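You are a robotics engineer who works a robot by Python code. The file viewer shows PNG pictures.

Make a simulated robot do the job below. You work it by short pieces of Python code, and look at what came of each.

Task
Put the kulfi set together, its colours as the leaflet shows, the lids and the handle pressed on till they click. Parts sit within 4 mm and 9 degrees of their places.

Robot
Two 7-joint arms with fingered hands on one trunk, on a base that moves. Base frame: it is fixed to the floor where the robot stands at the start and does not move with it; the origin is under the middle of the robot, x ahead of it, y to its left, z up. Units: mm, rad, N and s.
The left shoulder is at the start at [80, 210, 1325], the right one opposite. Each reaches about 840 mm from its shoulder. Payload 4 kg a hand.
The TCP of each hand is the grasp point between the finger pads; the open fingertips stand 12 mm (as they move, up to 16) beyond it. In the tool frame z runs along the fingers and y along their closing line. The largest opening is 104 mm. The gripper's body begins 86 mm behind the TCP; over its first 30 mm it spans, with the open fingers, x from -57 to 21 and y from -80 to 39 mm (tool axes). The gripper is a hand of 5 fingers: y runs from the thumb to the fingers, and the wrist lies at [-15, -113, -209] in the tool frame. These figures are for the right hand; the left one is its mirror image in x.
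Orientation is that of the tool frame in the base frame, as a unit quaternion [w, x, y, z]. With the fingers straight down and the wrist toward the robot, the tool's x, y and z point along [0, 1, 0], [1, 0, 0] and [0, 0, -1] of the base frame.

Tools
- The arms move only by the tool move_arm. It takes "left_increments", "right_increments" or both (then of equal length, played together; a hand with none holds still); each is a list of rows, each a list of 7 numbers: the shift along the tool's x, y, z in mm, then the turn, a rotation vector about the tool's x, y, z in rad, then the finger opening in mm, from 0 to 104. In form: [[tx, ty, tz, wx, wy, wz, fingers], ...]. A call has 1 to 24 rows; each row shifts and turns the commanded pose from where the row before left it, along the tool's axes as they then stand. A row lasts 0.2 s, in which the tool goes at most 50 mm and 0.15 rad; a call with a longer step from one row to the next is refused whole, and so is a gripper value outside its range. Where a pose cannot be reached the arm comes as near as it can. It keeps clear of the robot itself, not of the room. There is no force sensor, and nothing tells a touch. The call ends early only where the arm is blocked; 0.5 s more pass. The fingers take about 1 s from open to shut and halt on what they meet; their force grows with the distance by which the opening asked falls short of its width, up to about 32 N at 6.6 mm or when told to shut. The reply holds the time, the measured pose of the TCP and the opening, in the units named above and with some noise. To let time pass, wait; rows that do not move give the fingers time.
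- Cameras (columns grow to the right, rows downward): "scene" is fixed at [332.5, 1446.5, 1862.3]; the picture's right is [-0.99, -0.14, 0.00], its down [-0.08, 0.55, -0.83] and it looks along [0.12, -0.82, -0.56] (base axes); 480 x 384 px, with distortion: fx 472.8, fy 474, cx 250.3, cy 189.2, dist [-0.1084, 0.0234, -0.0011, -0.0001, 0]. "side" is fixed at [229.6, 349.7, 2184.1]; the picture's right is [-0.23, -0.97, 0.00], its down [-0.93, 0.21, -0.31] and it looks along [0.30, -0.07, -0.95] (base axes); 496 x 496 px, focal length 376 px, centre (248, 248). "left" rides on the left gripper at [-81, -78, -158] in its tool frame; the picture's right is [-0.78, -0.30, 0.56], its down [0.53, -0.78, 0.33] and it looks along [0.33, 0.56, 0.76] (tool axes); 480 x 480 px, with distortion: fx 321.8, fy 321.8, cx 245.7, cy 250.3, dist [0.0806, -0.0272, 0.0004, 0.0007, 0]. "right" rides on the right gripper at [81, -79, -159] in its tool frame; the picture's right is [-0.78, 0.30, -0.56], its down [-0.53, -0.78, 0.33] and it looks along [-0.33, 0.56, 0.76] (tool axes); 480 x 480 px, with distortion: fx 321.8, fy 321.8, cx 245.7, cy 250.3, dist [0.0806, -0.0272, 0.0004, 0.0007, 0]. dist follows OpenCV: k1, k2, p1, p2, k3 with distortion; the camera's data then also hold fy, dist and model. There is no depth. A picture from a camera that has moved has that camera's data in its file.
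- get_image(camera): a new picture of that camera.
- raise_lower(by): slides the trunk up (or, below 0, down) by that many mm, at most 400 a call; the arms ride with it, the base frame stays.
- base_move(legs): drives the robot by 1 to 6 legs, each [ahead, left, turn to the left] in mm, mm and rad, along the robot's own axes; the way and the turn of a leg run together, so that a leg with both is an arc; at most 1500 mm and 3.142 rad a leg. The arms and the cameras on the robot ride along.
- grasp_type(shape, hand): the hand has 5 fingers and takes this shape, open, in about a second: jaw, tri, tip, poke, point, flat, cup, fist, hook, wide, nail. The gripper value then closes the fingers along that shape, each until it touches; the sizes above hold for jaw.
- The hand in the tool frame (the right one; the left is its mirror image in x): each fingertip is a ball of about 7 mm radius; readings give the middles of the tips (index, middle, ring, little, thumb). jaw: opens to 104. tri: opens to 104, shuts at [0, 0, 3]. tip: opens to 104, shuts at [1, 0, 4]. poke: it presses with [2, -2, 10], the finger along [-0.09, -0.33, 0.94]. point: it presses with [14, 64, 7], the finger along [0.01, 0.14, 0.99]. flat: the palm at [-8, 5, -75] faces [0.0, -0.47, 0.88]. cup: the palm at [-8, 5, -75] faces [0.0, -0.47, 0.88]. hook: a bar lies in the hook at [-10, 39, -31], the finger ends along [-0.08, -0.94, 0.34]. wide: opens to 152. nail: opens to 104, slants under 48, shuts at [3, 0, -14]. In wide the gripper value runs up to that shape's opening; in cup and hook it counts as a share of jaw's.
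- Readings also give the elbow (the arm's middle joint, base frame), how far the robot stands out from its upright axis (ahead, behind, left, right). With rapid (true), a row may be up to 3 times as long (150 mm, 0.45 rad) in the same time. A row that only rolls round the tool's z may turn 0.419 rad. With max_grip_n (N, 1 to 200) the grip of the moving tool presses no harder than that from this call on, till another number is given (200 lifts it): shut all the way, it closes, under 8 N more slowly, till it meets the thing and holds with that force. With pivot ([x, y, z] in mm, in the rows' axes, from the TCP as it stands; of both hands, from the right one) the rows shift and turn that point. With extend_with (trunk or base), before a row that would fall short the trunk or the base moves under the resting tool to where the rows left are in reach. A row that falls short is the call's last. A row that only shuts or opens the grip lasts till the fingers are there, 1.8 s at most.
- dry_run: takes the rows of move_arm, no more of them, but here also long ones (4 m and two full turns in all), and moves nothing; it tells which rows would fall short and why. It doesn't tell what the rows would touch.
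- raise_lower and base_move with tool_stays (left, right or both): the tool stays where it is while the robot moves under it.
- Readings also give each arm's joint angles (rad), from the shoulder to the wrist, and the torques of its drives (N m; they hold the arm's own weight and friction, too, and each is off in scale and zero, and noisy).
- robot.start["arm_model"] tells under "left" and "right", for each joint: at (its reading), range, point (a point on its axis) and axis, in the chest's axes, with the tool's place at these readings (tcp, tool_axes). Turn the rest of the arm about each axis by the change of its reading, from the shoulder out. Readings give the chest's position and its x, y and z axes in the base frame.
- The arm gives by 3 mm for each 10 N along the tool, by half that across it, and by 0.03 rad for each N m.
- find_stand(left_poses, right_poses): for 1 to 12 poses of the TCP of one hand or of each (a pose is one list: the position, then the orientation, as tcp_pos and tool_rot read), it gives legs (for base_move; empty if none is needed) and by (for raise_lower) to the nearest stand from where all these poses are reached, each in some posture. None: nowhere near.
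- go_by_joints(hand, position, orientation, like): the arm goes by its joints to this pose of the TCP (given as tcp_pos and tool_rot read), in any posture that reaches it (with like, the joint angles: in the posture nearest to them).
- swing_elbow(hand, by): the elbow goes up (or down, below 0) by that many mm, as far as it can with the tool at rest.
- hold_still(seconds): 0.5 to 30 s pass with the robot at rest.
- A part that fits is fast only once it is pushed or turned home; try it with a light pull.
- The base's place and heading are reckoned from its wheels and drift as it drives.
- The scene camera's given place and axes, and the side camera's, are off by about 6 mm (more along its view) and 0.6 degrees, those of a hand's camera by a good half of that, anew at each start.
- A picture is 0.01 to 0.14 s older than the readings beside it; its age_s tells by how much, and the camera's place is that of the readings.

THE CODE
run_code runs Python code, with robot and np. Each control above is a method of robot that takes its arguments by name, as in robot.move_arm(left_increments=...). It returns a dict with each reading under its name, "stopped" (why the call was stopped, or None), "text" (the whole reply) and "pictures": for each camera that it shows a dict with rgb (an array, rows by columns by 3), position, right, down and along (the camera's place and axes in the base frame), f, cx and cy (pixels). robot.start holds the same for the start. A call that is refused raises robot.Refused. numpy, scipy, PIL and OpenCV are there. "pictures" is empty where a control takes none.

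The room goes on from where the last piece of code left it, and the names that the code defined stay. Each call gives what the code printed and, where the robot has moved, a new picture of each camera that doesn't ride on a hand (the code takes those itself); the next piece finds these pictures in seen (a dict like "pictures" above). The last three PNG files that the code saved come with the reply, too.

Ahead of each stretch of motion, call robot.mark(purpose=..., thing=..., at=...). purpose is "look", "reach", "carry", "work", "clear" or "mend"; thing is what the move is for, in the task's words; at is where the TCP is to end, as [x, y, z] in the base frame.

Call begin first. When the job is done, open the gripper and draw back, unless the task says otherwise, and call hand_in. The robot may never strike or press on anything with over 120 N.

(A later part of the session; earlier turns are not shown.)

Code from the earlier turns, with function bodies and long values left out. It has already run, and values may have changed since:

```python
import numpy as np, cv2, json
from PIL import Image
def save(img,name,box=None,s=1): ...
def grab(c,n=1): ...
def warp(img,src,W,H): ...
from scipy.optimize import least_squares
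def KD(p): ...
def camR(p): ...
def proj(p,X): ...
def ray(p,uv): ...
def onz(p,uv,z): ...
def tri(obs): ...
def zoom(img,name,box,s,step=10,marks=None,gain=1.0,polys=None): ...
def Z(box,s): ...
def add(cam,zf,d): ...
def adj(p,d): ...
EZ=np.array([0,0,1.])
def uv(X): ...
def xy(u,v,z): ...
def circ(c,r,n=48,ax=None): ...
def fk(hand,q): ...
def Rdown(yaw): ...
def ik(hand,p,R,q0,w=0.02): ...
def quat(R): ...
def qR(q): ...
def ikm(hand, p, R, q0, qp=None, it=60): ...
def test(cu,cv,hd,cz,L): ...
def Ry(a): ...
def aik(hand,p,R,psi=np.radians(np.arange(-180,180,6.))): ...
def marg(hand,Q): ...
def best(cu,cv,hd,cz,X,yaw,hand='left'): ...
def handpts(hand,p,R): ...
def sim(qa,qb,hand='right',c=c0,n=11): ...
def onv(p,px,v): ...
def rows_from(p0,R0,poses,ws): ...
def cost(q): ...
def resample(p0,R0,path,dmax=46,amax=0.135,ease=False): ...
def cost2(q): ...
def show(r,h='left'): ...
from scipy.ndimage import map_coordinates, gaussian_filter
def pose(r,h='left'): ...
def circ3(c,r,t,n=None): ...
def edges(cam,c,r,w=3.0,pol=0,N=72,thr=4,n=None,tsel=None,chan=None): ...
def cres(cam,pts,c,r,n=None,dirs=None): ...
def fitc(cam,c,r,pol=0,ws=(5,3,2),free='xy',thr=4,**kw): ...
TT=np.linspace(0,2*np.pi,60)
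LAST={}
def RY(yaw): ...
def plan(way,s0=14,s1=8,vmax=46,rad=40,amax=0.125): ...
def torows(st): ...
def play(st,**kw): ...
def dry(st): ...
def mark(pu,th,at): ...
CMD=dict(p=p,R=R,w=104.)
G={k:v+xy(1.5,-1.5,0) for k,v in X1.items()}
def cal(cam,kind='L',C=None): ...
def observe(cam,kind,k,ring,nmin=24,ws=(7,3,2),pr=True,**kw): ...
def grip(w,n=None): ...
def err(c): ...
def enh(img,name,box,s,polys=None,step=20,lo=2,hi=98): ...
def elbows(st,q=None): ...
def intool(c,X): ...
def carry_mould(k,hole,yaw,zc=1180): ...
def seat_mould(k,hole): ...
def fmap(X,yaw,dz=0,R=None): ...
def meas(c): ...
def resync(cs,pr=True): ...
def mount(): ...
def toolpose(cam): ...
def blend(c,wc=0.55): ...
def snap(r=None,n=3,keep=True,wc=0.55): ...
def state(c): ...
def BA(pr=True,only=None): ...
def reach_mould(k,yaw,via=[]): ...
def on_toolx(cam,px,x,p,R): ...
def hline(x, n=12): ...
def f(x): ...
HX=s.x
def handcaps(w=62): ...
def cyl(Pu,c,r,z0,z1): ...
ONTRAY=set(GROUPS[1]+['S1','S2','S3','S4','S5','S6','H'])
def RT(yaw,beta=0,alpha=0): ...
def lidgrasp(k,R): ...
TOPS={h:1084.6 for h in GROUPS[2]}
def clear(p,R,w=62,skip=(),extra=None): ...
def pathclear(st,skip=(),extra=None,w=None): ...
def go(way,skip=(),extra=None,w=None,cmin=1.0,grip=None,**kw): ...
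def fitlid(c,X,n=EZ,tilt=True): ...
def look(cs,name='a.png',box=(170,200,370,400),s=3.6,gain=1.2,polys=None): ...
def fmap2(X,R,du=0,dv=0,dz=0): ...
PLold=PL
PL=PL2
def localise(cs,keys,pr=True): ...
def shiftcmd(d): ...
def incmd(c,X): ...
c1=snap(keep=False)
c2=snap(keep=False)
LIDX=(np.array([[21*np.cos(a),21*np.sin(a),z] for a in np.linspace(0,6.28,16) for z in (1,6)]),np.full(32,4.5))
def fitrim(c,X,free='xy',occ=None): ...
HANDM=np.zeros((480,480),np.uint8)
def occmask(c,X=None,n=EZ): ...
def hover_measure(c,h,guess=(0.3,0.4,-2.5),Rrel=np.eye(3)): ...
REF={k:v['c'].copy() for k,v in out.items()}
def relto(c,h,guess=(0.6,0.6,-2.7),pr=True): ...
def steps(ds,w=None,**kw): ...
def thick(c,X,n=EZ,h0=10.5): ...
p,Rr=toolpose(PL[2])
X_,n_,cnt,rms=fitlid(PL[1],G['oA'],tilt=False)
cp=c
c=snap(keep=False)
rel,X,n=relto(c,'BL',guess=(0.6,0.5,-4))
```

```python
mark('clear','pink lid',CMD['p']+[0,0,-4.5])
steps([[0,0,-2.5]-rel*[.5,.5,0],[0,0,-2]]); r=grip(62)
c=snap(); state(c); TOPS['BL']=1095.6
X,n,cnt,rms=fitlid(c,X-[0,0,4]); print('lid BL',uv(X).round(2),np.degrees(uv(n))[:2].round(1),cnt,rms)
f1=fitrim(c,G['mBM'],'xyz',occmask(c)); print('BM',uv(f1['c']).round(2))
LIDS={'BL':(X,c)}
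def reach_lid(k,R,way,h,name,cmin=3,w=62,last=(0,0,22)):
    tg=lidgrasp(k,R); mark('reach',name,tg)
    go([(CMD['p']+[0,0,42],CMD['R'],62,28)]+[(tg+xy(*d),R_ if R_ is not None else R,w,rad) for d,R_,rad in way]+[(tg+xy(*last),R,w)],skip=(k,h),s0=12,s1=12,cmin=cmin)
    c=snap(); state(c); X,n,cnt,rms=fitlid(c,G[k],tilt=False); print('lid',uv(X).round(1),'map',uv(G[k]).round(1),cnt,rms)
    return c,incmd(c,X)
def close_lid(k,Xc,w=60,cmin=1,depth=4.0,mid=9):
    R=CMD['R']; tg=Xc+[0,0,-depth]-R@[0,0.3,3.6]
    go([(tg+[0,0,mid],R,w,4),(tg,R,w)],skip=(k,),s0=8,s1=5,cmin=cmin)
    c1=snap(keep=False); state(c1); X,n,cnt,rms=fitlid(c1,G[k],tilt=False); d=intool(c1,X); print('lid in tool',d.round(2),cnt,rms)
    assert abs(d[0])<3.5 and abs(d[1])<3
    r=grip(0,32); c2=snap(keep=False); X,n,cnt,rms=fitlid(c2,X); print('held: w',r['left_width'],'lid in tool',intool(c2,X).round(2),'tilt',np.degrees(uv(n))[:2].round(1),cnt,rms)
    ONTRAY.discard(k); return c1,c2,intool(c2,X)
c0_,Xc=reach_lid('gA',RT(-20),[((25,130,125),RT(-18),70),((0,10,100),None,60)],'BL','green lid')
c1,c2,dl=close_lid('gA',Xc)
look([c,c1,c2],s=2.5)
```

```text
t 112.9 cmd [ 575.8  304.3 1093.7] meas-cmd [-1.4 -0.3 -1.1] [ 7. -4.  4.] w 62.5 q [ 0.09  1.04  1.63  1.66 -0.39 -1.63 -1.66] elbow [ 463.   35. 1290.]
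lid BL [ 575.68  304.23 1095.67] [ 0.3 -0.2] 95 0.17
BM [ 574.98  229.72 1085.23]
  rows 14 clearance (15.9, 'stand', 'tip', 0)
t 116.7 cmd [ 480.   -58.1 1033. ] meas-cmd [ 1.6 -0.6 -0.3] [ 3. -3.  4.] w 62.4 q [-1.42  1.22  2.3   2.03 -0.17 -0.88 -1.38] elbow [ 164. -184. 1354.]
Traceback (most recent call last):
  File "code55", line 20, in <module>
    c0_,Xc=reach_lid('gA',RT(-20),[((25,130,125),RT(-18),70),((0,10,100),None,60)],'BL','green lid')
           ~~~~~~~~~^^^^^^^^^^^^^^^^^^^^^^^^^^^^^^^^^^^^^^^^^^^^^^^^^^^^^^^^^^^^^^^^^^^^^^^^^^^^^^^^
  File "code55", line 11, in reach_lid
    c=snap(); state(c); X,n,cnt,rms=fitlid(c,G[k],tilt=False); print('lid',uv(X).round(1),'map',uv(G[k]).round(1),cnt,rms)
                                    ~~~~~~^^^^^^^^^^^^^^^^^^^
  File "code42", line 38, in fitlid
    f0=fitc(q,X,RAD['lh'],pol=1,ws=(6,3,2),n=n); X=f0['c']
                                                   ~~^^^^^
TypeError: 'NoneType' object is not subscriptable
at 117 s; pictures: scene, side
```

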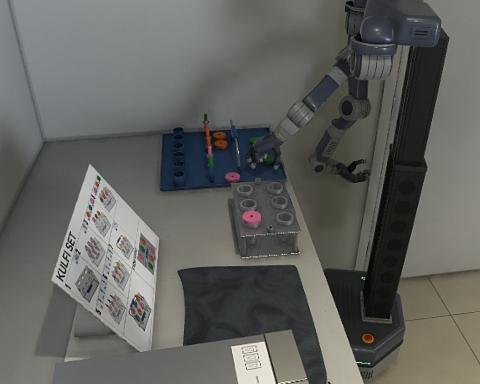

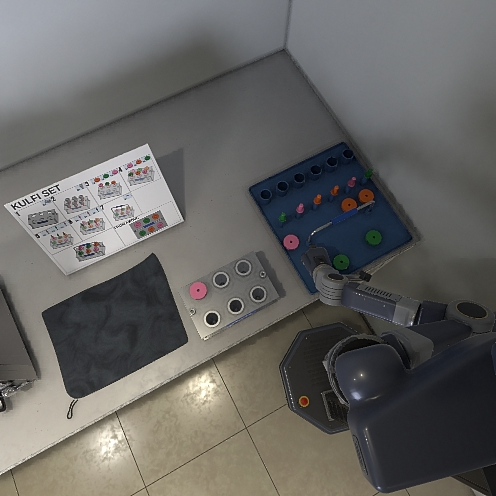

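```python
c=PL[-1]; print(c['r']['text'])
sd=grab('side',4); sc=grab('scene',4)
Image.fromarray(np.hstack([zoom(sd['rgb'],None,(240,130,420,310),4,step=20,gain=1.4),zoom(sc['rgb'],None,(150,90,330,270),4,step=20,gain=1.4)])).save('a.png')
look([c],'b.png',box=(0,0,480,480),s=2)
```

```text
t: 116.7
left_tcp_pos: [479.9, 71.7, 1032.1]
left_tool_rot: [0.0, 0.733, 0.68, 0.002]
left_width: 62.4
left_shape: tri
left_fingertips: [[-9.3, 38.0, 3.5], [7.5, 37.5, 4.7], [24.3, -7.2, -55.4], [35.9, -8.2, -62.0], [-0.3, -39.7, 2.8]]
left_joint angles: [-1.415, 1.223, 2.302, 2.026, -0.168, -0.88, -1.375]
left_joint torques: [0.99, 7.29, -3.21, 2.97, 0.43, 0.14, 0.12]
left_elbow: [207.2, -133.7, 1354.0]
right_tcp_pos: [81.8, -313.3, 832.0]
right_tool_rot: [-0.483, 0.139, 0.619, -0.603]
right_width: 30.3
right_shape: jaw
right_fingertips: [[5.5, 22.3, 3.8], [-11.4, 22.1, 4.7], [-26.4, 23.5, 0.1], [-43.0, 25.0, -12.1], [-0.2, -23.5, 2.8]]
right_joint angles: [-1.41, 0.253, 2.199, 0.476, -1.166, -1.499, -0.707]
right_joint torques: [0.55, 2.66, -0.18, 1.85, -0.26, -1.21, -0.17]
right_elbow: [174.6, -180.8, 1156.8]
left joints allow a turn about the tool's z of: [2.269, -0.698]
trunk travel left (down, up): [-819.0, 21.0]
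robot x, y, heading: [97.1, -56.2, 0.007]
stands out: [454.0, 270.0, 285.0, 285.0]
chest position: [98.5, -59.5, 1444.0]
chest axes: [[1.0, 0.0055, -0.0012], [-0.0055, 1.0, 0.0005], [0.0012, -0.0005, 1.0]]
at 117 s; pictures: a.png, b.png
```

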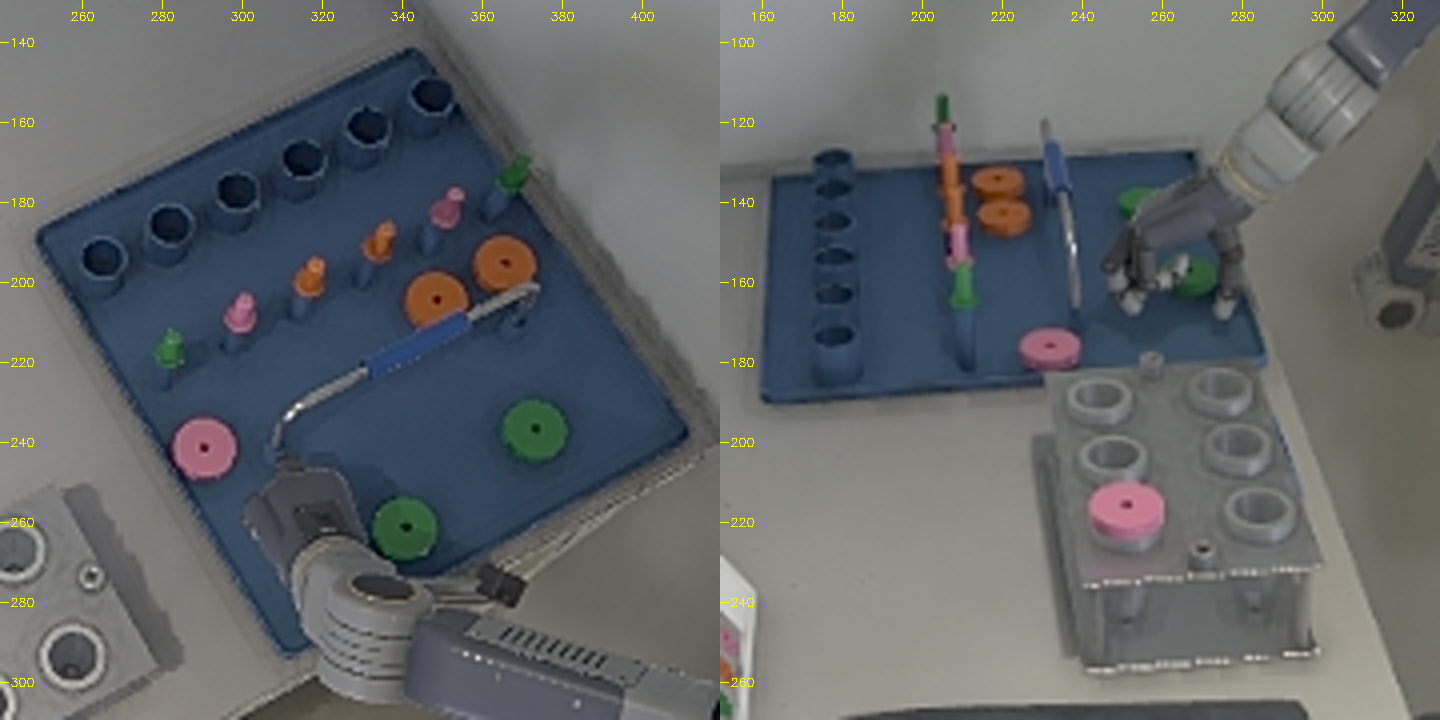

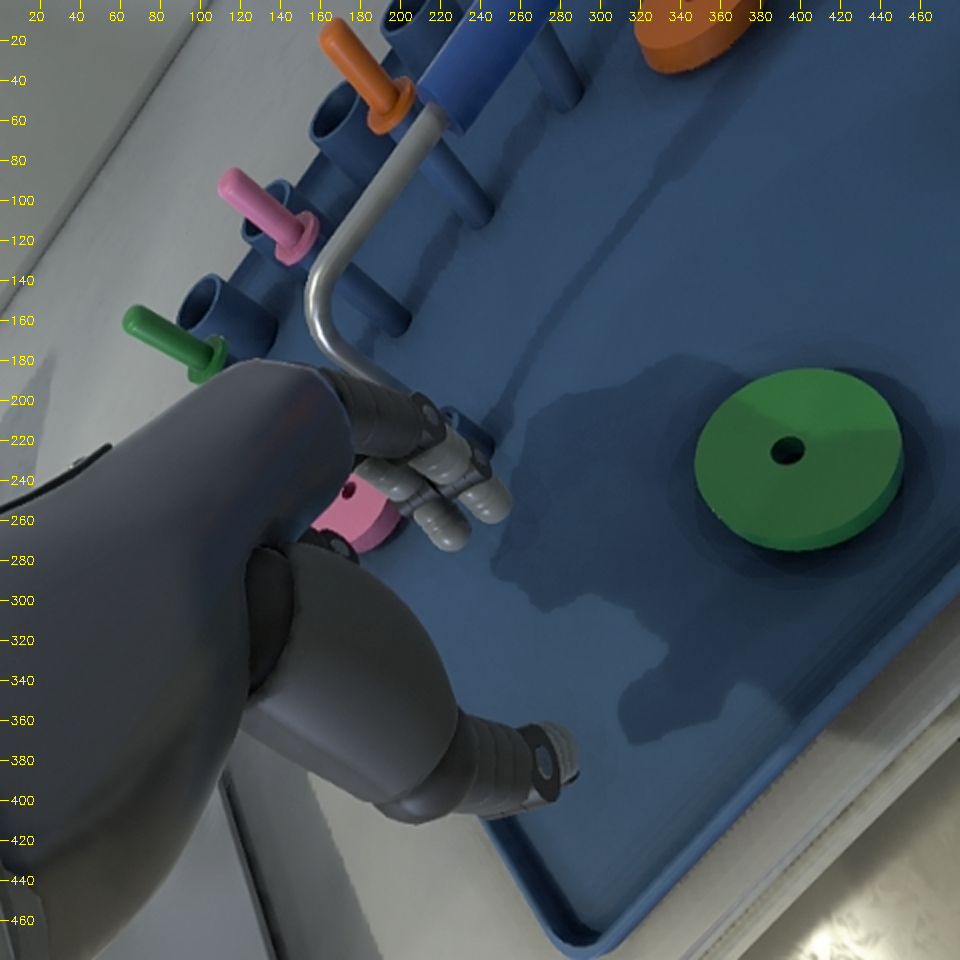

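```python
keepC=dict(CMD); prev=LIDS['BL'][1]; CMD.update(p=prev['cmd'][0].copy(),R=prev['cmd'][1].copy(),w=62.)
R=RT(-20); tg=lidgrasp('gA',R)
st=plan([(CMD['p']+[0,0,42],CMD['R'],62,28),(tg+xy(25,130,125),RT(-18),62,70),(tg+xy(0,10,100),R,62,60),(tg+xy(0,0,22),R,62)],s0=12,s1=12)
CMD.update(keepC)
r=LAST['r']; cc=np.array(r['chest position']); Rc=np.array(r['chest axes']).T; q=np.array(prev['r']['left_joint angles'])
for p,R_,w in st:
    q0=q; q,e,pts=ikm('left',Rc.T@(p-cc),Rc.T@R_,q,it=7)
    print(uv(p).round(),q.round(2),'dq',np.abs(q-q0).max().round(2),'elbow',uv(Rc@pts[3]+cc).round(),pts[3].round(),fmap2(p,R_))
c=PL[-1]; X=onz(cal(c),[(393.5,225)],1011.5)[0]; X,n,cnt,rms=fitlid(c,X); print(uv(X).round(1),np.degrees(n[:2]).round(1),cnt,rms)
q=cal(c); pl=[proj(q,hline(HX)[:40])]+[proj(q,circ3(G[k]+[0,0,dz],rr,TT)) for k in ['S1','S2','S3'] for dz,rr in [(-1,6.5),(-33,12),(-98.5,8)]]+[proj(q,circ3(G['pA'],25,TT)),proj(q,circ3(G['gA'],25,TT))]
look([c],'b.png',box=(40,0,340,380),s=3.4,polys=[pl],gain=1.5)
```

```text
[ 576.  304. 1107.] [ 0.11  1.06  1.59  1.66 -0.42 -1.65 -1.64] dq 0.04 elbow [ 464.   39. 1300.] [ 340.  218. -144.] ......-++#########################++--........---+++++......
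[ 574.  297. 1129.] [ 0.09  1.1   1.56  1.71 -0.46 -1.7  -1.63] dq 0.06 elbow [ 467.   32. 1308.] [ 345.  213. -136.] ......-+#############+++++++######++---.......----++++......
[ 564.  266. 1136.] [-0.02  1.09  1.59  1.82 -0.46 -1.73 -1.63] dq 0.11 elbow [ 458.    4. 1308.] [ 343.  184. -136.] ......-+############+++++++++#####++--........---+++++......
[ 551.  224. 1136.] [-0.18  1.08  1.66  1.94 -0.44 -1.74 -1.63] dq 0.16 elbow [ 439.  -34. 1306.] [ 335.  142. -138.] ......-++###########++++++++++###++-..........---+++++-.....
[ 538.  181. 1136.] [-0.36  1.09  1.73  2.05 -0.42 -1.72 -1.62] dq 0.18 elbow [ 413.  -74. 1308.] [ 320.   96. -136.] ......-++###########+++++++++####+-.........----+++#++-.....
[ 525.  138. 1136.] [-0.55  1.11  1.81  2.15 -0.41 -1.67 -1.59] dq 0.19 elbow [ 379. -113. 1315.] [ 297.   50. -129.] ......-++############+++++++####+-........---++++###++-.....
[ 513.   95. 1135.] [-0.76  1.15  1.89  2.22 -0.4  -1.59 -1.55] dq 0.2 elbow [ 336. -147. 1326.] [ 264.    5. -117.] ......-++######################.......----++++######++-.....
[ 502.   52. 1130.] [-0.97  1.2   1.97  2.27 -0.39 -1.45 -1.5 ] dq 0.21 elbow [ 283. -175. 1344.] [ 221.  -35. -100.] ......-++####################-......--++++##########++-.....
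[ 492.   10. 1123.] [-1.17  1.27  2.04  2.27 -0.39 -1.28 -1.42] dq 0.2 elbow [ 230. -192. 1365.] [174. -65. -79.] ......--++########x#######+-......-++##############++--.....
[ 485.  -25. 1109.] [-1.3   1.31  2.11  2.23 -0.37 -1.13 -1.37] dq 0.15 elbow [ 191. -195. 1378.] [137. -79. -66.] .......-+++####xxx####+++-.......-+###############+++-......
[ 481.  -45. 1086.] [-1.37  1.3   2.18  2.17 -0.32 -1.02 -1.35] dq 0.11 elbow [ 171. -193. 1376.] [118. -82. -67.] .......--+++#xxxxx##++--.........-+##############+++--......
[ 480.  -54. 1062.] [-1.4   1.27  2.24  2.11 -0.26 -0.95 -1.35] dq 0.06 elbow [ 165. -190. 1366.] [110. -80. -77.] ........--+++xxxxx#++--...........+#############+++--.......
[ 480.  -57. 1044.] [-1.41  1.23  2.27  2.06 -0.21 -0.92 -1.35] dq 0.05 elbow [ 163. -186. 1356.] [108. -77. -88.] .........-+++xxxx##++-............+############++++-........
[ 480.  -58. 1033.] [-1.42  1.21  2.29  2.02 -0.17 -0.9  -1.36] dq 0.03 elbow [ 162. -184. 1349.] [106. -75. -94.] .........--++xxxx#+++-............-+###########+++--........
[ 458.4 -145.4 1012.6] [0.2 0.1] 113 0.15
at 117 s; pictures: b.png
```

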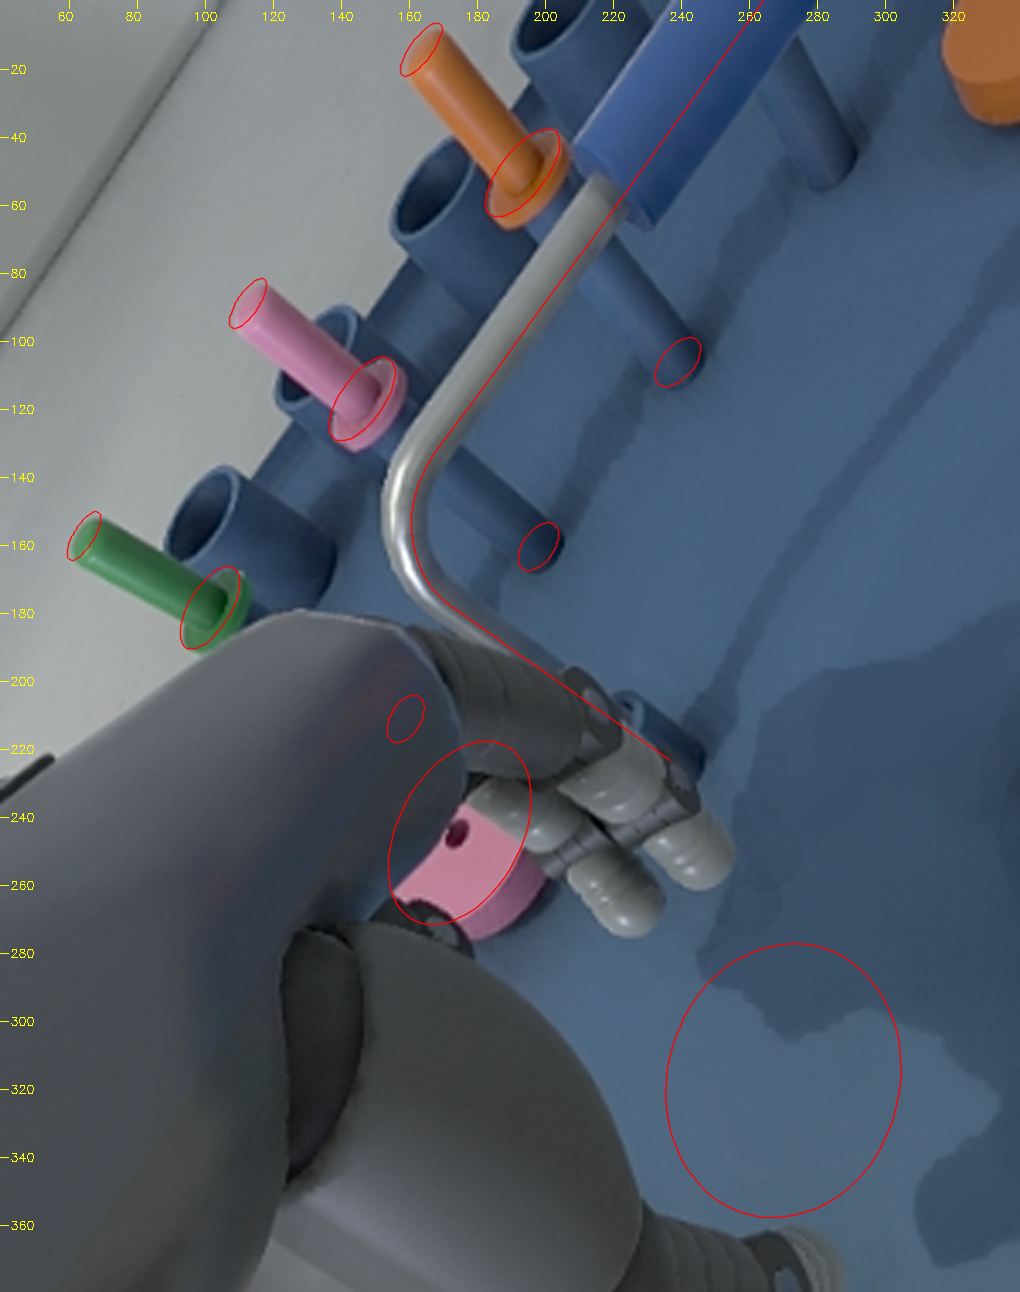

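```python
G['gA']=X*[1,1,0]+[0,0,1011.6]
print([x['r']['t'] for x in PL])
ims=[]
for cc_,box in [(PL[0],(220,0,340,130)),(PL[1],(120,0,360,190))]:
    q=cal(cc_); L_=hline(HX); L_=L_[((L_-q['position'])@q['along']>60)]; pj=proj(q,L_); pj=pj[(np.abs(pj-240).max(1)<400)]
    im=zoom(cc_['rgb'],None,box,760/(box[3]-box[1]),step=20,gain=1.5,polys=[pj]); ims.append(im[:759])
Image.fromarray(np.hstack(ims)).save('a.png')
```

```text
[94.3, 98.7, 105.9, 112.9, 116.7]
at 117 s; pictures: a.png
```

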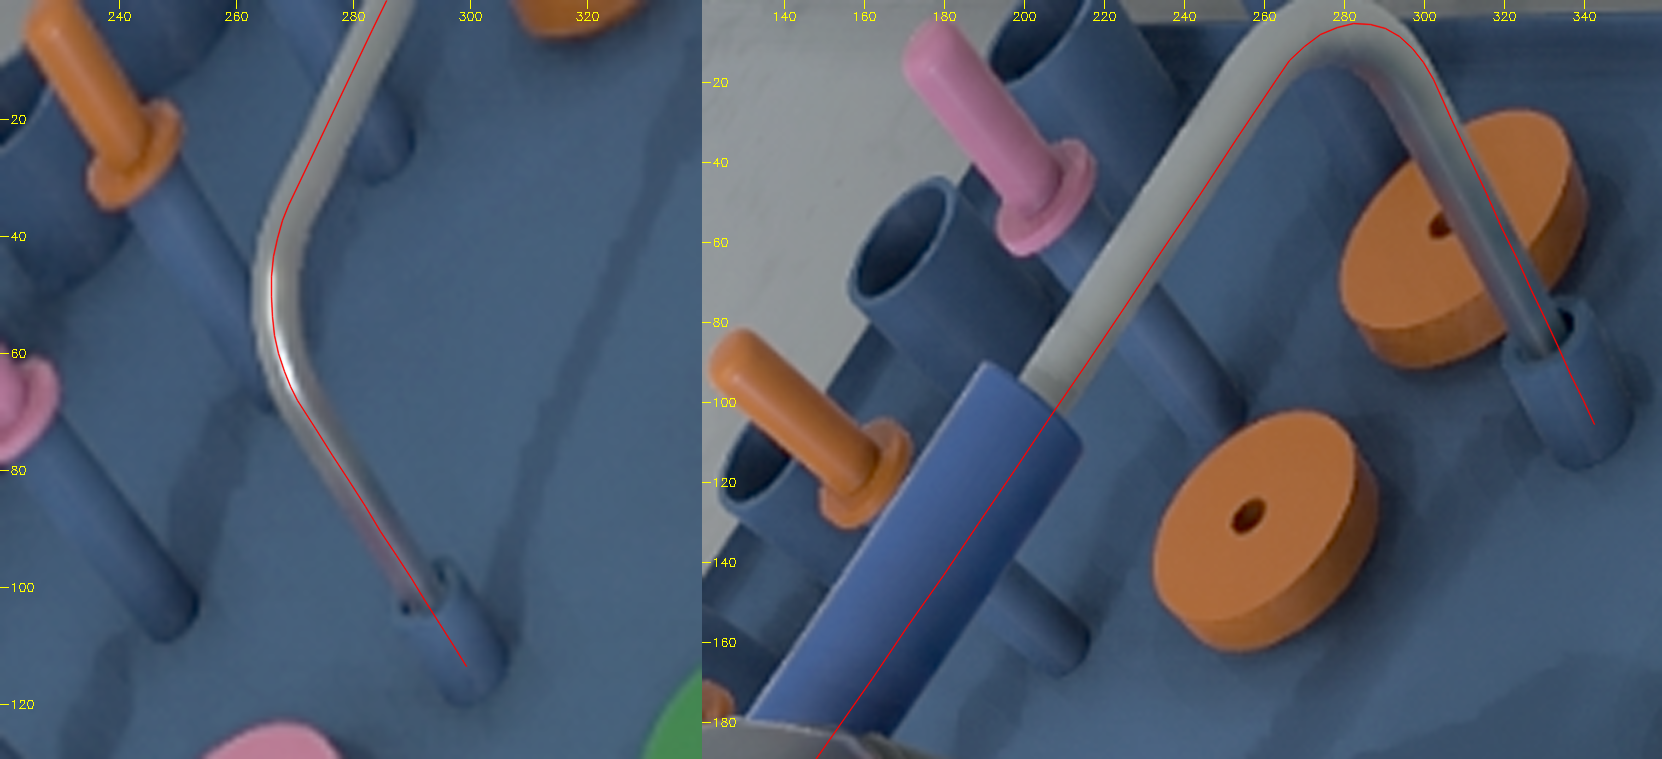

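```python
shiftcmd(xy(1.2,-0.4,-0.3))
R=RT(-40); tg=lidgrasp('gA',R); mark('mend','green lid',tg)
go([(CMD['p']+xy(-6,-25,14),RT(-26),62,20),(tg+xy(3,15,34),R,62,15),(tg+[0,0,22],R,62)],s0=12,s1=10,cmin=3)
c=snap(); state(c); X,n,cnt,rms=fitlid(c,G['gA'],tilt=False); print('lid',uv(X).round(1),'map',uv(G['gA']).round(1),cnt,rms)
assert np.linalg.norm(X-G['gA'])<5
mark('reach','green lid',tg)
c1,c2,dl=close_lid('gA',incmd(c,X))
look([c,c1,c2],s=2.5)
```

```text
rows 6 clearance (14.1, 'gA', 'tip', 5)
t 118.8 cmd [ 458.1 -145.2 1032.7] meas-cmd [-1.2  1.  -1.1] [ 5.  1. -1.] w 62.4 q [-1.54  1.23  2.22  1.93 -0.25 -0.92 -1.46] elbow [ 129. -176. 1358.]
lid [ 460.4 -146.1 1012. ] map [ 458.4 -145.4 1011.6] 117 0.16
  rows 3 clearance (49.2, 'H', 'hypo', 2)
t 119.9 cmd [ 460.7 -146.3 1012.1] meas-cmd [-0.6  1.4 -0.5] [ 5. -0. -2.] w 59.7 q [-1.53  1.2   2.25  1.87 -0.21 -0.9  -1.48] elbow [ 131. -171. 1344.]
lid in tool [-0.41 -0.36 -0.42] 106 0.14
held: w 36.0 lid in tool [-1.14  1.17 -1.1 ] tilt [-0.2 -0.4] 77 0.23
at 121 s; pictures: scene, side, a.png
```

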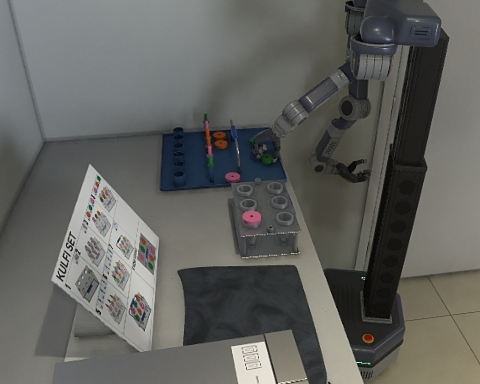

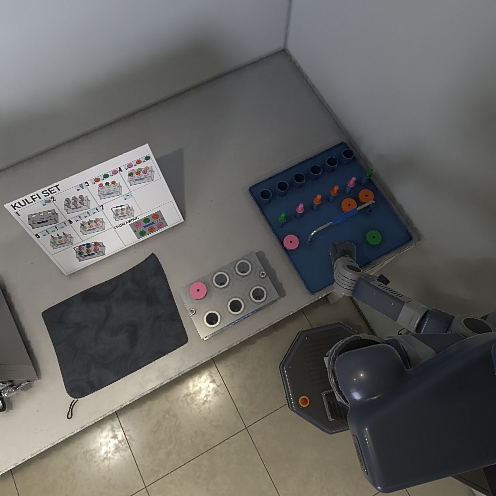

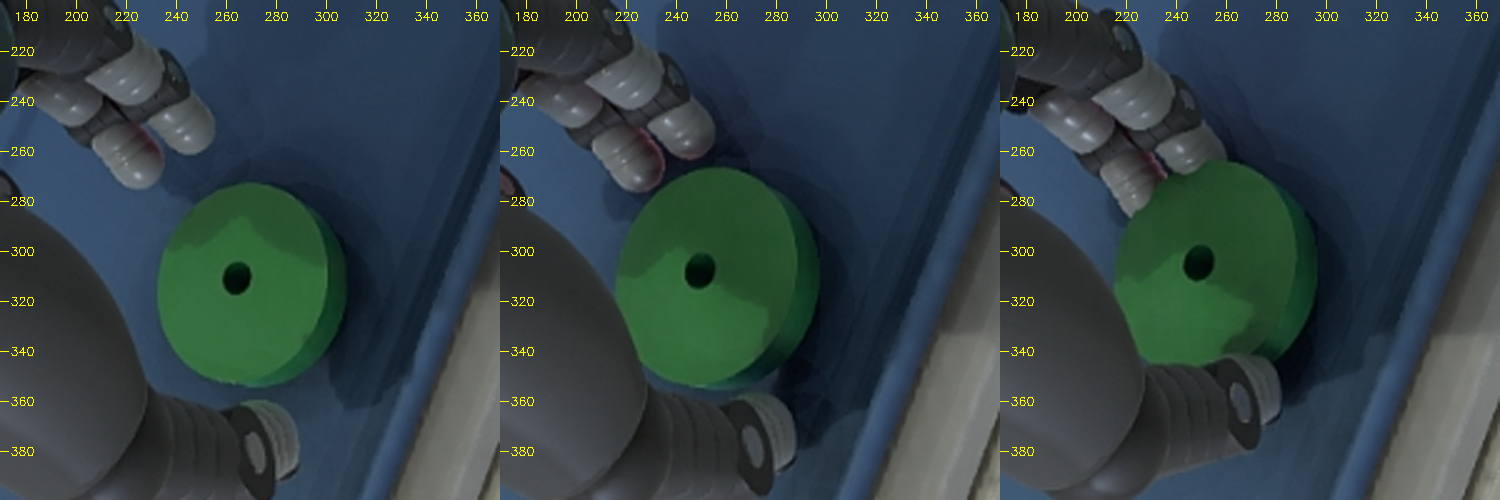

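```python
def hover_lid(h,R,way,name,dl,cmin=4,**kw):
    hv=G['m'+h]+[0,0,45.5]-R@dl; mark('carry',name,G['m'+h]+[0,0,11]-R@dl)
    go(way+[(hv+[0,0,8],R,0,20),(hv,R,0)],w=46,extra=LIDX,s0=10,s1=10,cmin=cmin,**kw)
    c=snap(); state(c); X,n,out,pl=hover_measure(c,h,guess=dl)
    REF.clear(); REF.update({k:v['c'].copy() for k,v in out.items()})
    return c,X,n,out,pl
def precontact(h,c,X,out):
    d=out[h]['c']+[0,0,18.5]-X; print('shift',uv(d).round(2)); tg=CMD['p']+d
    go([(tg+[0,0,12],CMD['R'],0,6),(tg,CMD['R'],0)],w=46,skip=(h,),s0=8,s1=4)
    c2=snap(keep=False); state(c2); rel,X,n=relto(c2,h,guess=intool(c,X)); return c2,rel,X,n
p0=CMD['p'].copy()
c,X,n,out,pl=hover_lid('BM',RT(-10),[(p0+xy(0,0,30),CMD['R'],0,15),(p0+xy(8,20,115),CMD['R'],0,60),(xy(505,60,1135),RT(-22),0,80)],'green lid',dl)
assert 'BM' in out and np.abs(np.degrees(n[:2])).max()<2
c2,rel,X,n=precontact('BM',c,X,out)
look([c,c2],box=(180,150,440,450),s=2.8,polys=[pl,None])
```

```text
rows 15 clearance (33.2, 'BM', 'tip', 14)
t 124.9 cmd [ 574.   230.6 1129. ] meas-cmd [-1.8  2.9  0. ] [-1. -2. -0.] w 36.2 q [-0.17  1.14  1.68  1.89 -0.48 -1.65 -1.61] elbow [ 449.  -29. 1320.]
lid in tool [-0.73  0.73 -0.96] tilt deg [ 0.5 -0.5] 65 0.26
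   BM [ 575.49  228.38 1084.63] d [ 0.6 -0.9] 99 104 0.21 free z [ 575.7  228.5 1084.2]
   BR [ 576.67  151.59 1084.63] d [ 0.5 -0.7] 240 240 0.08 free z [ 576.7  151.6 1084.6]
   FM [ 484.5   225.99 1084.65] d [ 0.7 -1.5] 122 123 0.18 free z [ 484.5  226.  1084.5]
shift [  1.76  -2.65 -26.88]
  rows 3 clearance (17.6, 'stand', 'tip', 2)
t 126.0 cmd [ 575.7  227.9 1102.1] meas-cmd [-1.4  2.9 -0.3] [-0. -2.  1.] w 36.2 q [-0.19  1.1   1.75  1.85 -0.42 -1.58 -1.63] elbow [ 442.  -32. 1311.]
lid in tool [-0.54  1.   -0.44] tilt [-0.  -0.3] 80 0.2 | lid - mould [ 0.9   0.23 17.72] refs [[-0.4, -0.1, 0.1]]
at 126 s; pictures: scene, side, a.png
```

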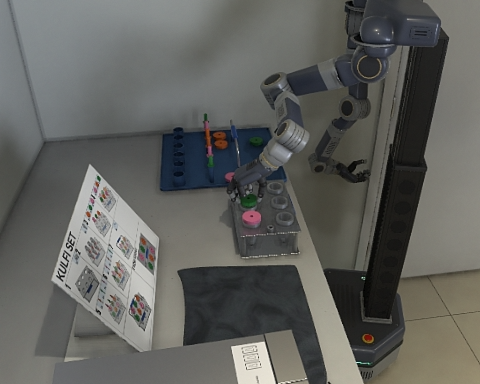

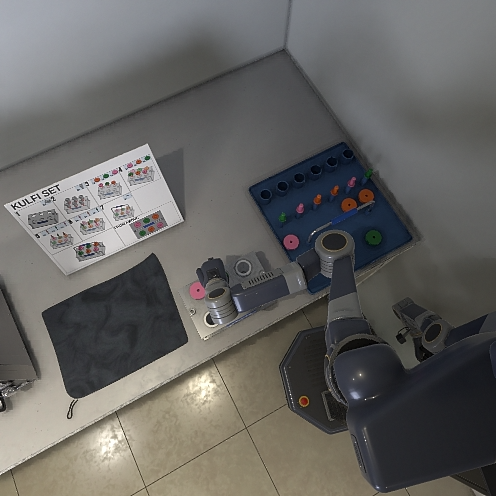

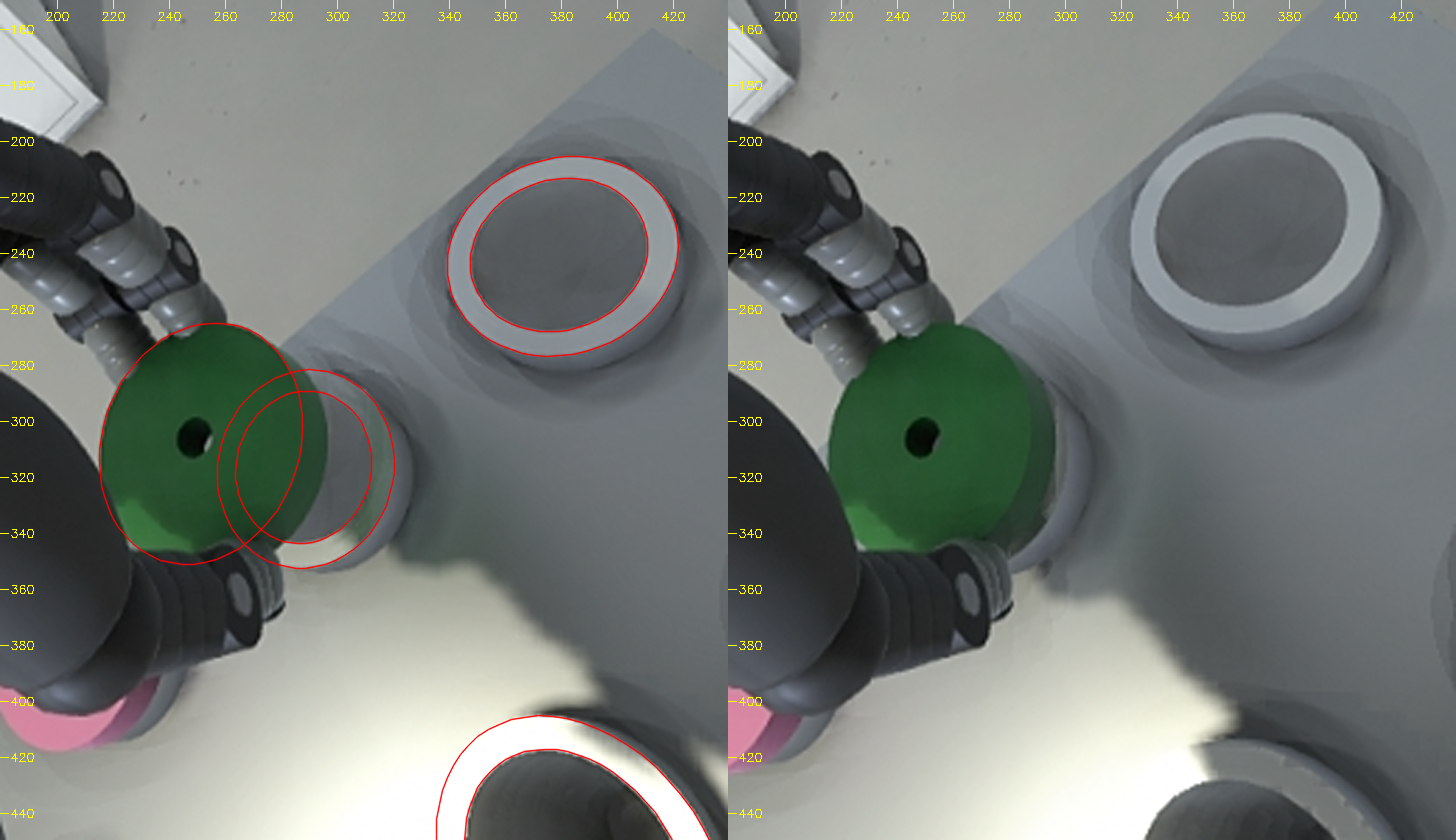

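```python
def press_lid(h,name,c2,rel,X,over=10.0):
    down=rel[2]-11+over
    mark('work',name,CMD['p']+[0,0,11-rel[2]])
    n_=int(np.ceil((down-1)/3)); steps([-rel*[1,1,0]+[0,0,-1]]+[[0,0,-(down-1)/n_]]*n_)
    cp=snap(keep=False,wc=0); state(cp); rel2,X2,n2=relto(cp,h,guess=intool(c2,X)+[0,0,-1.5])
    defl=(cp['meas'][0]-cp['cmd'][0]-(c2['meas'][0]-c2['cmd'][0]))[2]; print('deflection',round(defl,1))
    return cp,rel2,X2,defl
def pull_lid(h,name,cp,X2,defl):
    up=defl+6; mark('work',name+', light pull',CMD['p']+[0,0,up])
    steps([[0,0,up*.4],[0,0,up*.35],[0,0,up*.25]])
    cu=snap(keep=False); state(cu); rel3,X3,n3=relto(cu,h,guess=intool(cp,X2)+[0,0,0.7]); return cu,rel3,X3
def release_lid(h,name,rel3,X3,w=62):
    d=rel3[2]-11; mark('clear',name,CMD['p']+[0,0,-d])
    steps([[0,0,-d*.55]-rel3*[.6,.6,0],[0,0,-d*.45]]); grip(w)
    c=snap(); state(c); TOPS[h]=1095.6
    X,n,cnt,rms=fitlid(c,X3-[0,0,d]); print('lid',h,uv(X).round(2),np.degrees(uv(n))[:2].round(1),cnt,rms); LIDS[h]=(X,c); return c
cp,rel2,X2,defl=press_lid('BM','green lid',c2,rel,X)
assert rel2[2]<12.2
cu,rel3,X3=pull_lid('BM','green lid',cp,X2,defl)
look([cp,cu],box=(200,240,340,380),s=5)
```

```text
t 127.7 cmd [ 574.8  227.7 1085.4] meas-cmd [-0.3  3.5  7.5] [ 5. -7.  0.] w 35.7 q [-0.19  1.08  1.77  1.83 -0.39 -1.55 -1.64] elbow [ 442.  -34. 1306.]
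lid in tool [-0.98  0.11 -2.62] tilt [0.4 0.1] 82 0.23 | lid - mould [ 0.14  0.08 10.71] refs [[-1.2, 1.8, 0.2]]
deflection 7.8
t 129.4 cmd [ 574.8  227.7 1099.2] meas-cmd [-0.7  0.8  0.5] [ 2. -2. -1.] w 36.2 q [-0.2   1.09  1.76  1.85 -0.41 -1.58 -1.62] elbow [ 441.  -36. 1308.]
lid in tool [-1.12  1.04 -0.82] tilt [ 0.1 -0.8] 79 0.19 | lid - mould [ 0.37 -2.32 16.66] refs [[-0.5, 0.7, -1.0], [-0.5, 0.9, -1.3]]
at 129 s; pictures: scene, side, a.png
```

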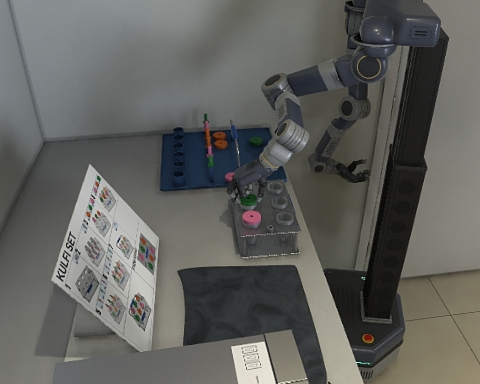

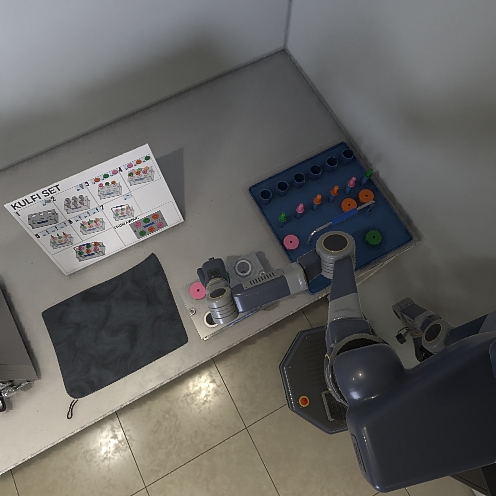

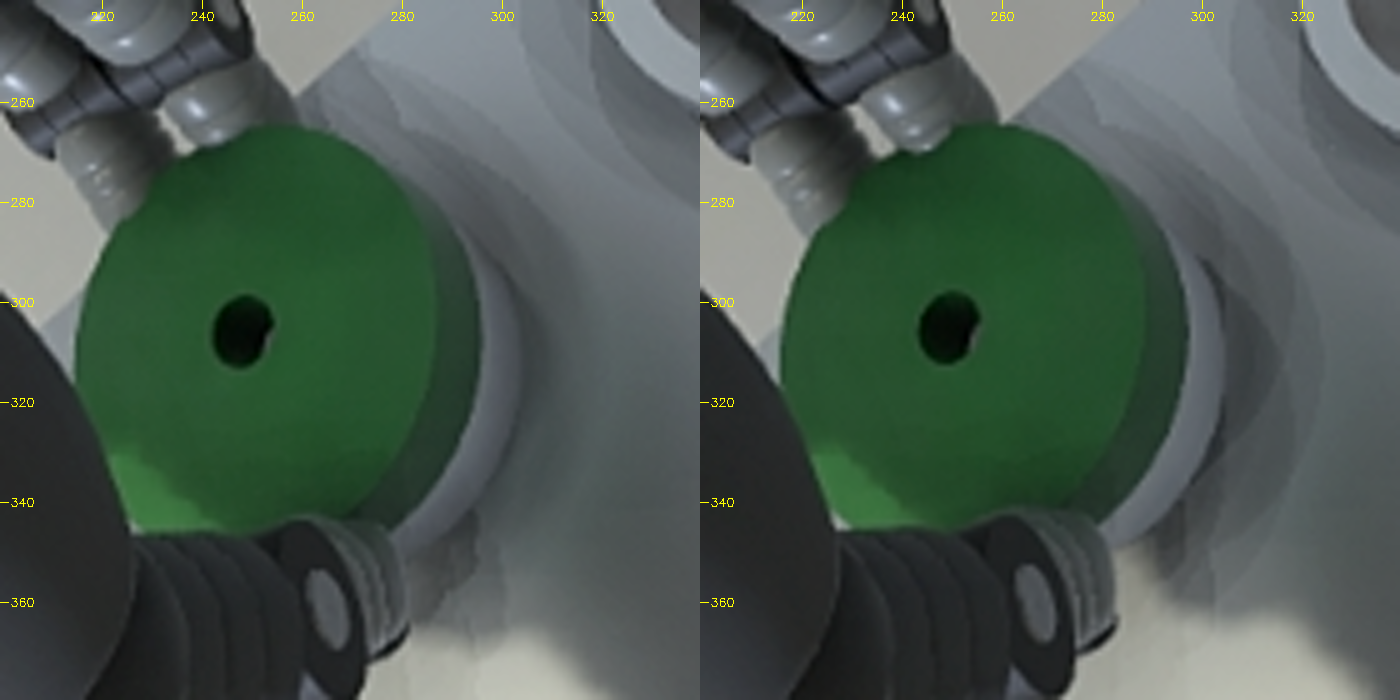

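```python
c=release_lid('BM','green lid',rel3,X3)
def tubepts(c,L_,rad,w=None):
    """midpoints between the two silhouette edges of a tube along the line L_"""
    q=cal(c); img=c['rgb'].astype(np.float32); Pj=proj(q,L_); dist=(L_-q['position'])@q['along']; out=[]
    for i in range(1,len(L_)-1):
        a=Pj[i]; 
        if dist[i]<60 or not(12<a[0]<468 and 12<a[1]<468) or cv2.dilate(HANDM,np.ones((21,21),np.uint8))[int(a[1]),int(a[0])]: continue
        tg=Pj[i+1]-Pj[i-1]; tg/=np.linalg.norm(tg); nr=np.array([tg[1],-tg[0]]); rp=rad[i]*q['f']/dist[i]
        s=np.arange(-rp-9,rp+9,0.25); pts=a+s[:,None]*nr
        pr=np.stack([map_coordinates(img[...,ch],[pts[:,1],pts[:,0]],order=1,mode='nearest') for ch in range(3)],1)
        g=np.linalg.norm(np.gradient(gaussian_filter(pr,(2,0)),axis=0),axis=1); best=(0,None)
        for off in np.arange(-6,6.01,0.25):
            for k in (0.92,1,1.08,1.16):
                sc_=np.sqrt(np.interp(off-k*rp,s,g)*np.interp(off+k*rp,s,g))
                if sc_>best[0]: best=(sc_,off)
        if best[0]>0.9: out.append(a+best[1]*nr)
    return np.array(out)
def hrad(L_,v0): return np.where(np.abs(uv(L_)[:,1]-v0)<44,7.5,3.9)
def fithandle(cs,x0,free=(0,1,2,3,4)):
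    L_=hline(x0,14); keep=(L_[:,2]>1024)&(np.abs(np.abs(uv(L_)[:,1]-x0[1])-44)>5)
    O=[(cal(c),tubepts(c,L_[keep],hrad(L_,x0[1])[keep])) for c in cs]; free=list(free)
    def f(y):
        x=np.array(x0,float); x[free]=y; Lq=hline(x,30); r=[]
        for q,px in O:
            Pj=proj(q,Lq[(Lq-q['position'])@q['along']>60]); a=Pj[:-1];b=Pj[1:]
            for p_ in px:
                t=np.clip(((p_-a)*(b-a)).sum(1)/(((b-a)**2).sum(1)+1e-9),0,1); d=a+t[:,None]*(b-a)-p_; i=np.argmin((d**2).sum(1)); e=(b-a)[i]/np.linalg.norm((b-a)[i]); r.append(d[i,0]*e[1]-d[i,1]*e[0])
        return np.r_[r,(x-x0)[:5]/[3,3,.02,.05,2]]
    s=least_squares(f,np.array(x0)[free],x_scale=np.array([1,1,.01,.01,1,1])[free],loss='cauchy',f_scale=0.7); x=np.array(x0,float); x[free]=s.x
    print('handle',x.round(3),'top u',round(x[0]+93*x[3],1),[len(o[1]) for o in O],np.median(np.abs(s.fun)).round(2)); return x
byT={x['r']['t']:x for x in PL}
for t in (94.3,98.7,116.7,118.8): fithandle([byT[t]],HX)
HX2=fithandle([byT[t] for t in (116.7,118.8)],HX)
look([byT[118.8]],box=(0,0,480,300),s=3,polys=[[proj(cal(byT[118.8]),circ3(G[k]+[0,0,dz],rr,TT)) for k in ['S2','S3','S4','S5','S6'] for dz,rr in [(-1,6.5),(-33,12),(-98.5,8)]]+[proj(cal(byT[118.8]),circ3(G[k],25,TT)) for k in ['oA','oB','gB']]],gain=1.5)
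```

```text
t 131.8 cmd [ 574.6  229.1 1093.6] meas-cmd [-1.7 -0.3  0.6] [ 1. -2. -1.] w 62.4 q [-0.2   1.09  1.78  1.84 -0.4  -1.56 -1.64] elbow [ 438.  -38. 1309.]
lid BM [ 575.35  227.72 1094.66] [0.2 0.1] 109 0.15
handle [ 567.286 -201.224   -0.009   -0.026 1090.46    20.649] top u 564.9 [24] 0.18
handle [ 566.873 -202.983    0.004    0.046 1090.345   20.649] top u 571.2 [24] 0.09
handle [ 567.366 -203.865   -0.011    0.014 1091.25    20.649] top u 568.6 [19] 0.38
handle [ 567.523 -203.505   -0.009    0.06  1091.07    20.649] top u 573.1 [34] 0.3
handle [ 565.533 -203.601    0.011    0.058 1091.185   20.649] top u 570.9 [19, 34] 0.33
at 132 s; pictures: scene, side, a.png
```

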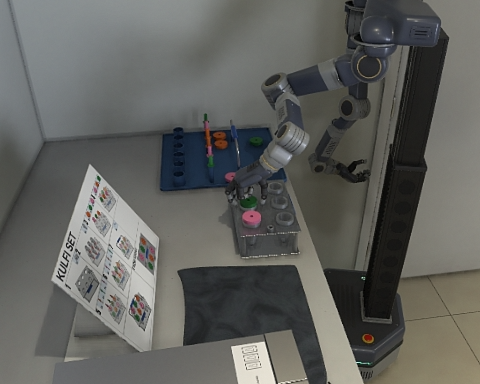

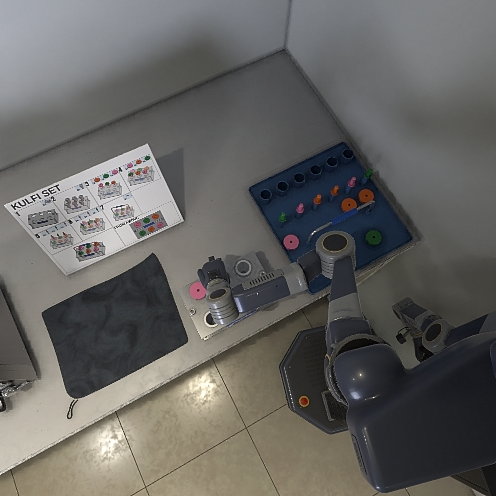

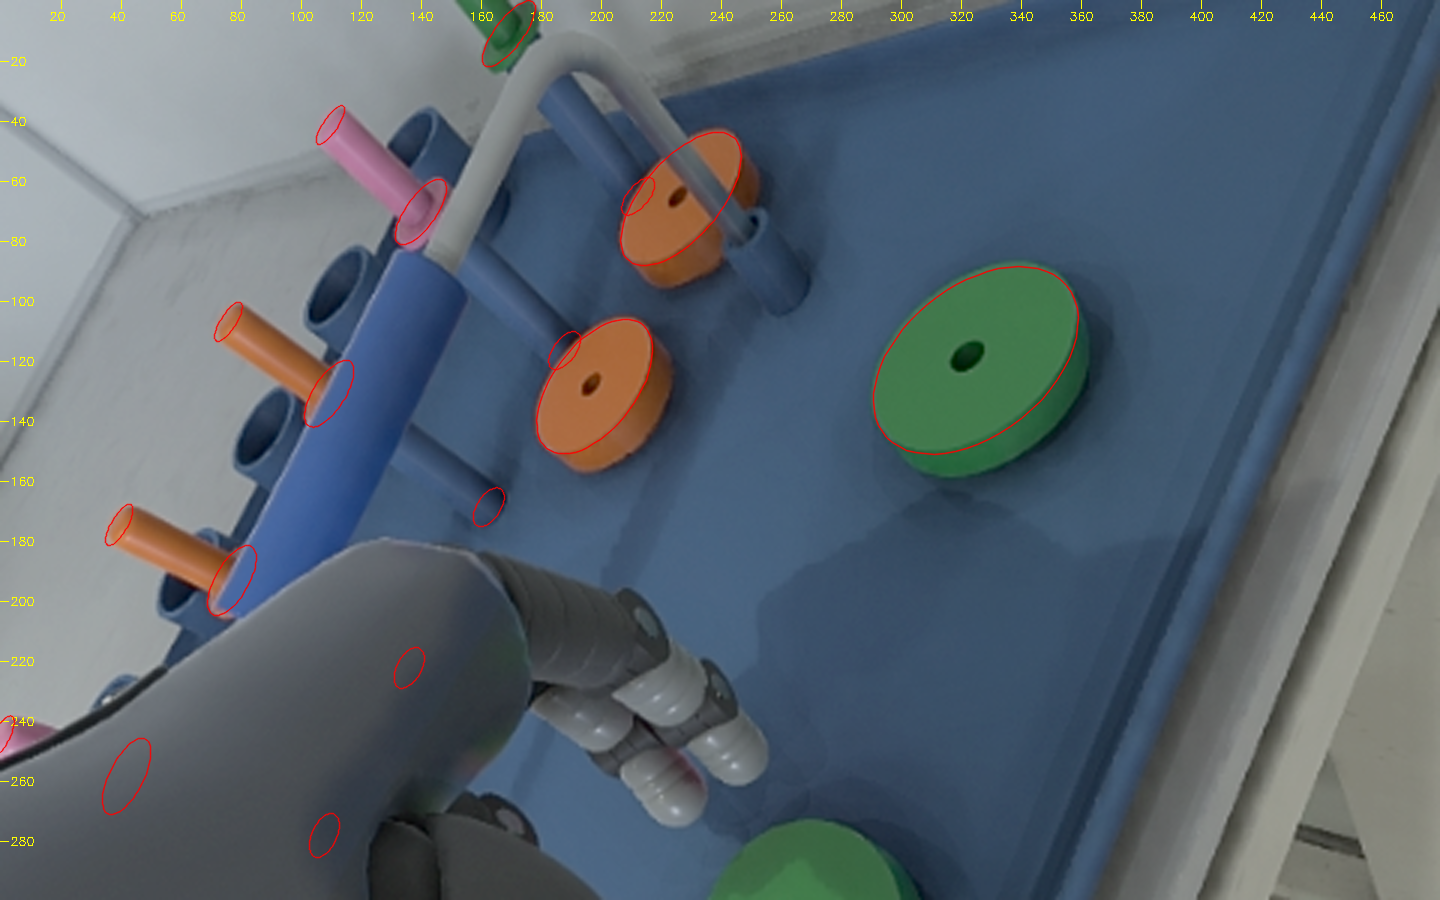

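```python
HX=HX2.copy(); HX[0]=566; HX[2]=0; HX[3]=0.045; HL=uv(hline(HX,30))
def lane(k,yaw,beta,alpha,su,sv,skip,w=58):
    R=RT(yaw,beta,alpha); p=lidgrasp(k,R)
    return min(clear(p+xy(su*h,sv*h,h),R,w,skip=skip) for h in (0,10,20,30,40,50,60,75,90))
for k,skip in [('oB',('oB',)),('oA',('oA','oB'))]:
    out=[]
    for yaw in (-130,-120,-110,-100,-90):
        for beta in (8,11,14,17,20):
            for alpha in (-4,0,4):
                R=RT(yaw,beta,alpha); b0=clear(lidgrasp(k,R),R,58,skip=skip)
                out.append((b0,yaw,beta,alpha))
    out.sort(reverse=True); print(k); 
    for o in out[:6]:
        bs=sorted([(lane(k,o[1],o[2],o[3],su,sv,skip),su,sv) for su in (-0.15,0,0.1) for sv in (-0.1,0,0.1)],reverse=True)
        print('  ',o,bs[0],[b for b in bs if b[1]==0 and b[2]==0])
```

```text
oB
   ((7.4, 'S6', 'lit'), -120, 17, 4) ((7.4, 'S6', 'lit'), 0, 0.1) [((7.4, 'S6', 'lit'), 0, 0)]
   ((6.3, 'H', 'palm'), -130, 17, 4) ((6.3, 'H', 'palm'), -0.15, 0) [((2.3, 'S5', 'th'), 0, 0)]
   ((6.1, 'oA', 'tip'), -120, 17, 0) ((6.1, 'oA', 'tip'), 0, 0.1) [((6.1, 'oA', 'tip'), 0, 0)]
   ((5.7, 'tube5', 'th'), -130, 14, 4) ((5.7, 'tube5', 'th'), -0.15, 0) [((1.7, 'S5', 'th'), 0, 0)]
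   ((5.0, 'tube5', 'th'), -130, 17, 0) ((5.0, 'tube5', 'th'), -0.15, 0) [((1.0, 'S5', 'th'), 0, 0)]
   ((4.7, 'S6', 'lit'), -120, 14, 4) ((4.7, 'S6', 'lit'), 0, 0.1) [((4.7, 'S6', 'lit'), 0, 0)]
oA
   ((1.7, 'S5', 'lit'), -120, 8, -4) ((1.2, 'S5', 'lit'), 0.1, 0.1) [((-1.3, 'H', 'idx'), 0, 0)]
   ((1.0, 'H', 'palm'), -110, 8, 4) ((1.0, 'H', 'palm'), 0, 0.1) [((0.9, 'S5', 'lit'), 0, 0)]
   ((0.6, 'S5', 'lit'), -110, 8, 0) ((0.6, 'S5', 'lit'), 0, 0.1) [((0.6, 'S5', 'lit'), 0, 0)]
   ((0.6, 'H', 'palm'), -120, 8, 0) ((0.6, 'H', 'palm'), 0.1, 0.1) [((-2.2, 'H', 'idx'), 0, 0)]
   ((0.5, 'H', 'palm'), -110, 11, -4) ((0.5, 'H', 'palm'), 0.1, 0.1) [((0.5, 'H', 'palm'), 0, 0)]
   ((0.4, 'S5', 'lit'), -100, 11, 4) ((0.4, 'S5', 'lit'), 0, 0.1) [((0.4, 'S5', 'lit'), 0, 0)]
at 132 s; pictures: none, as the robot has not moved
```

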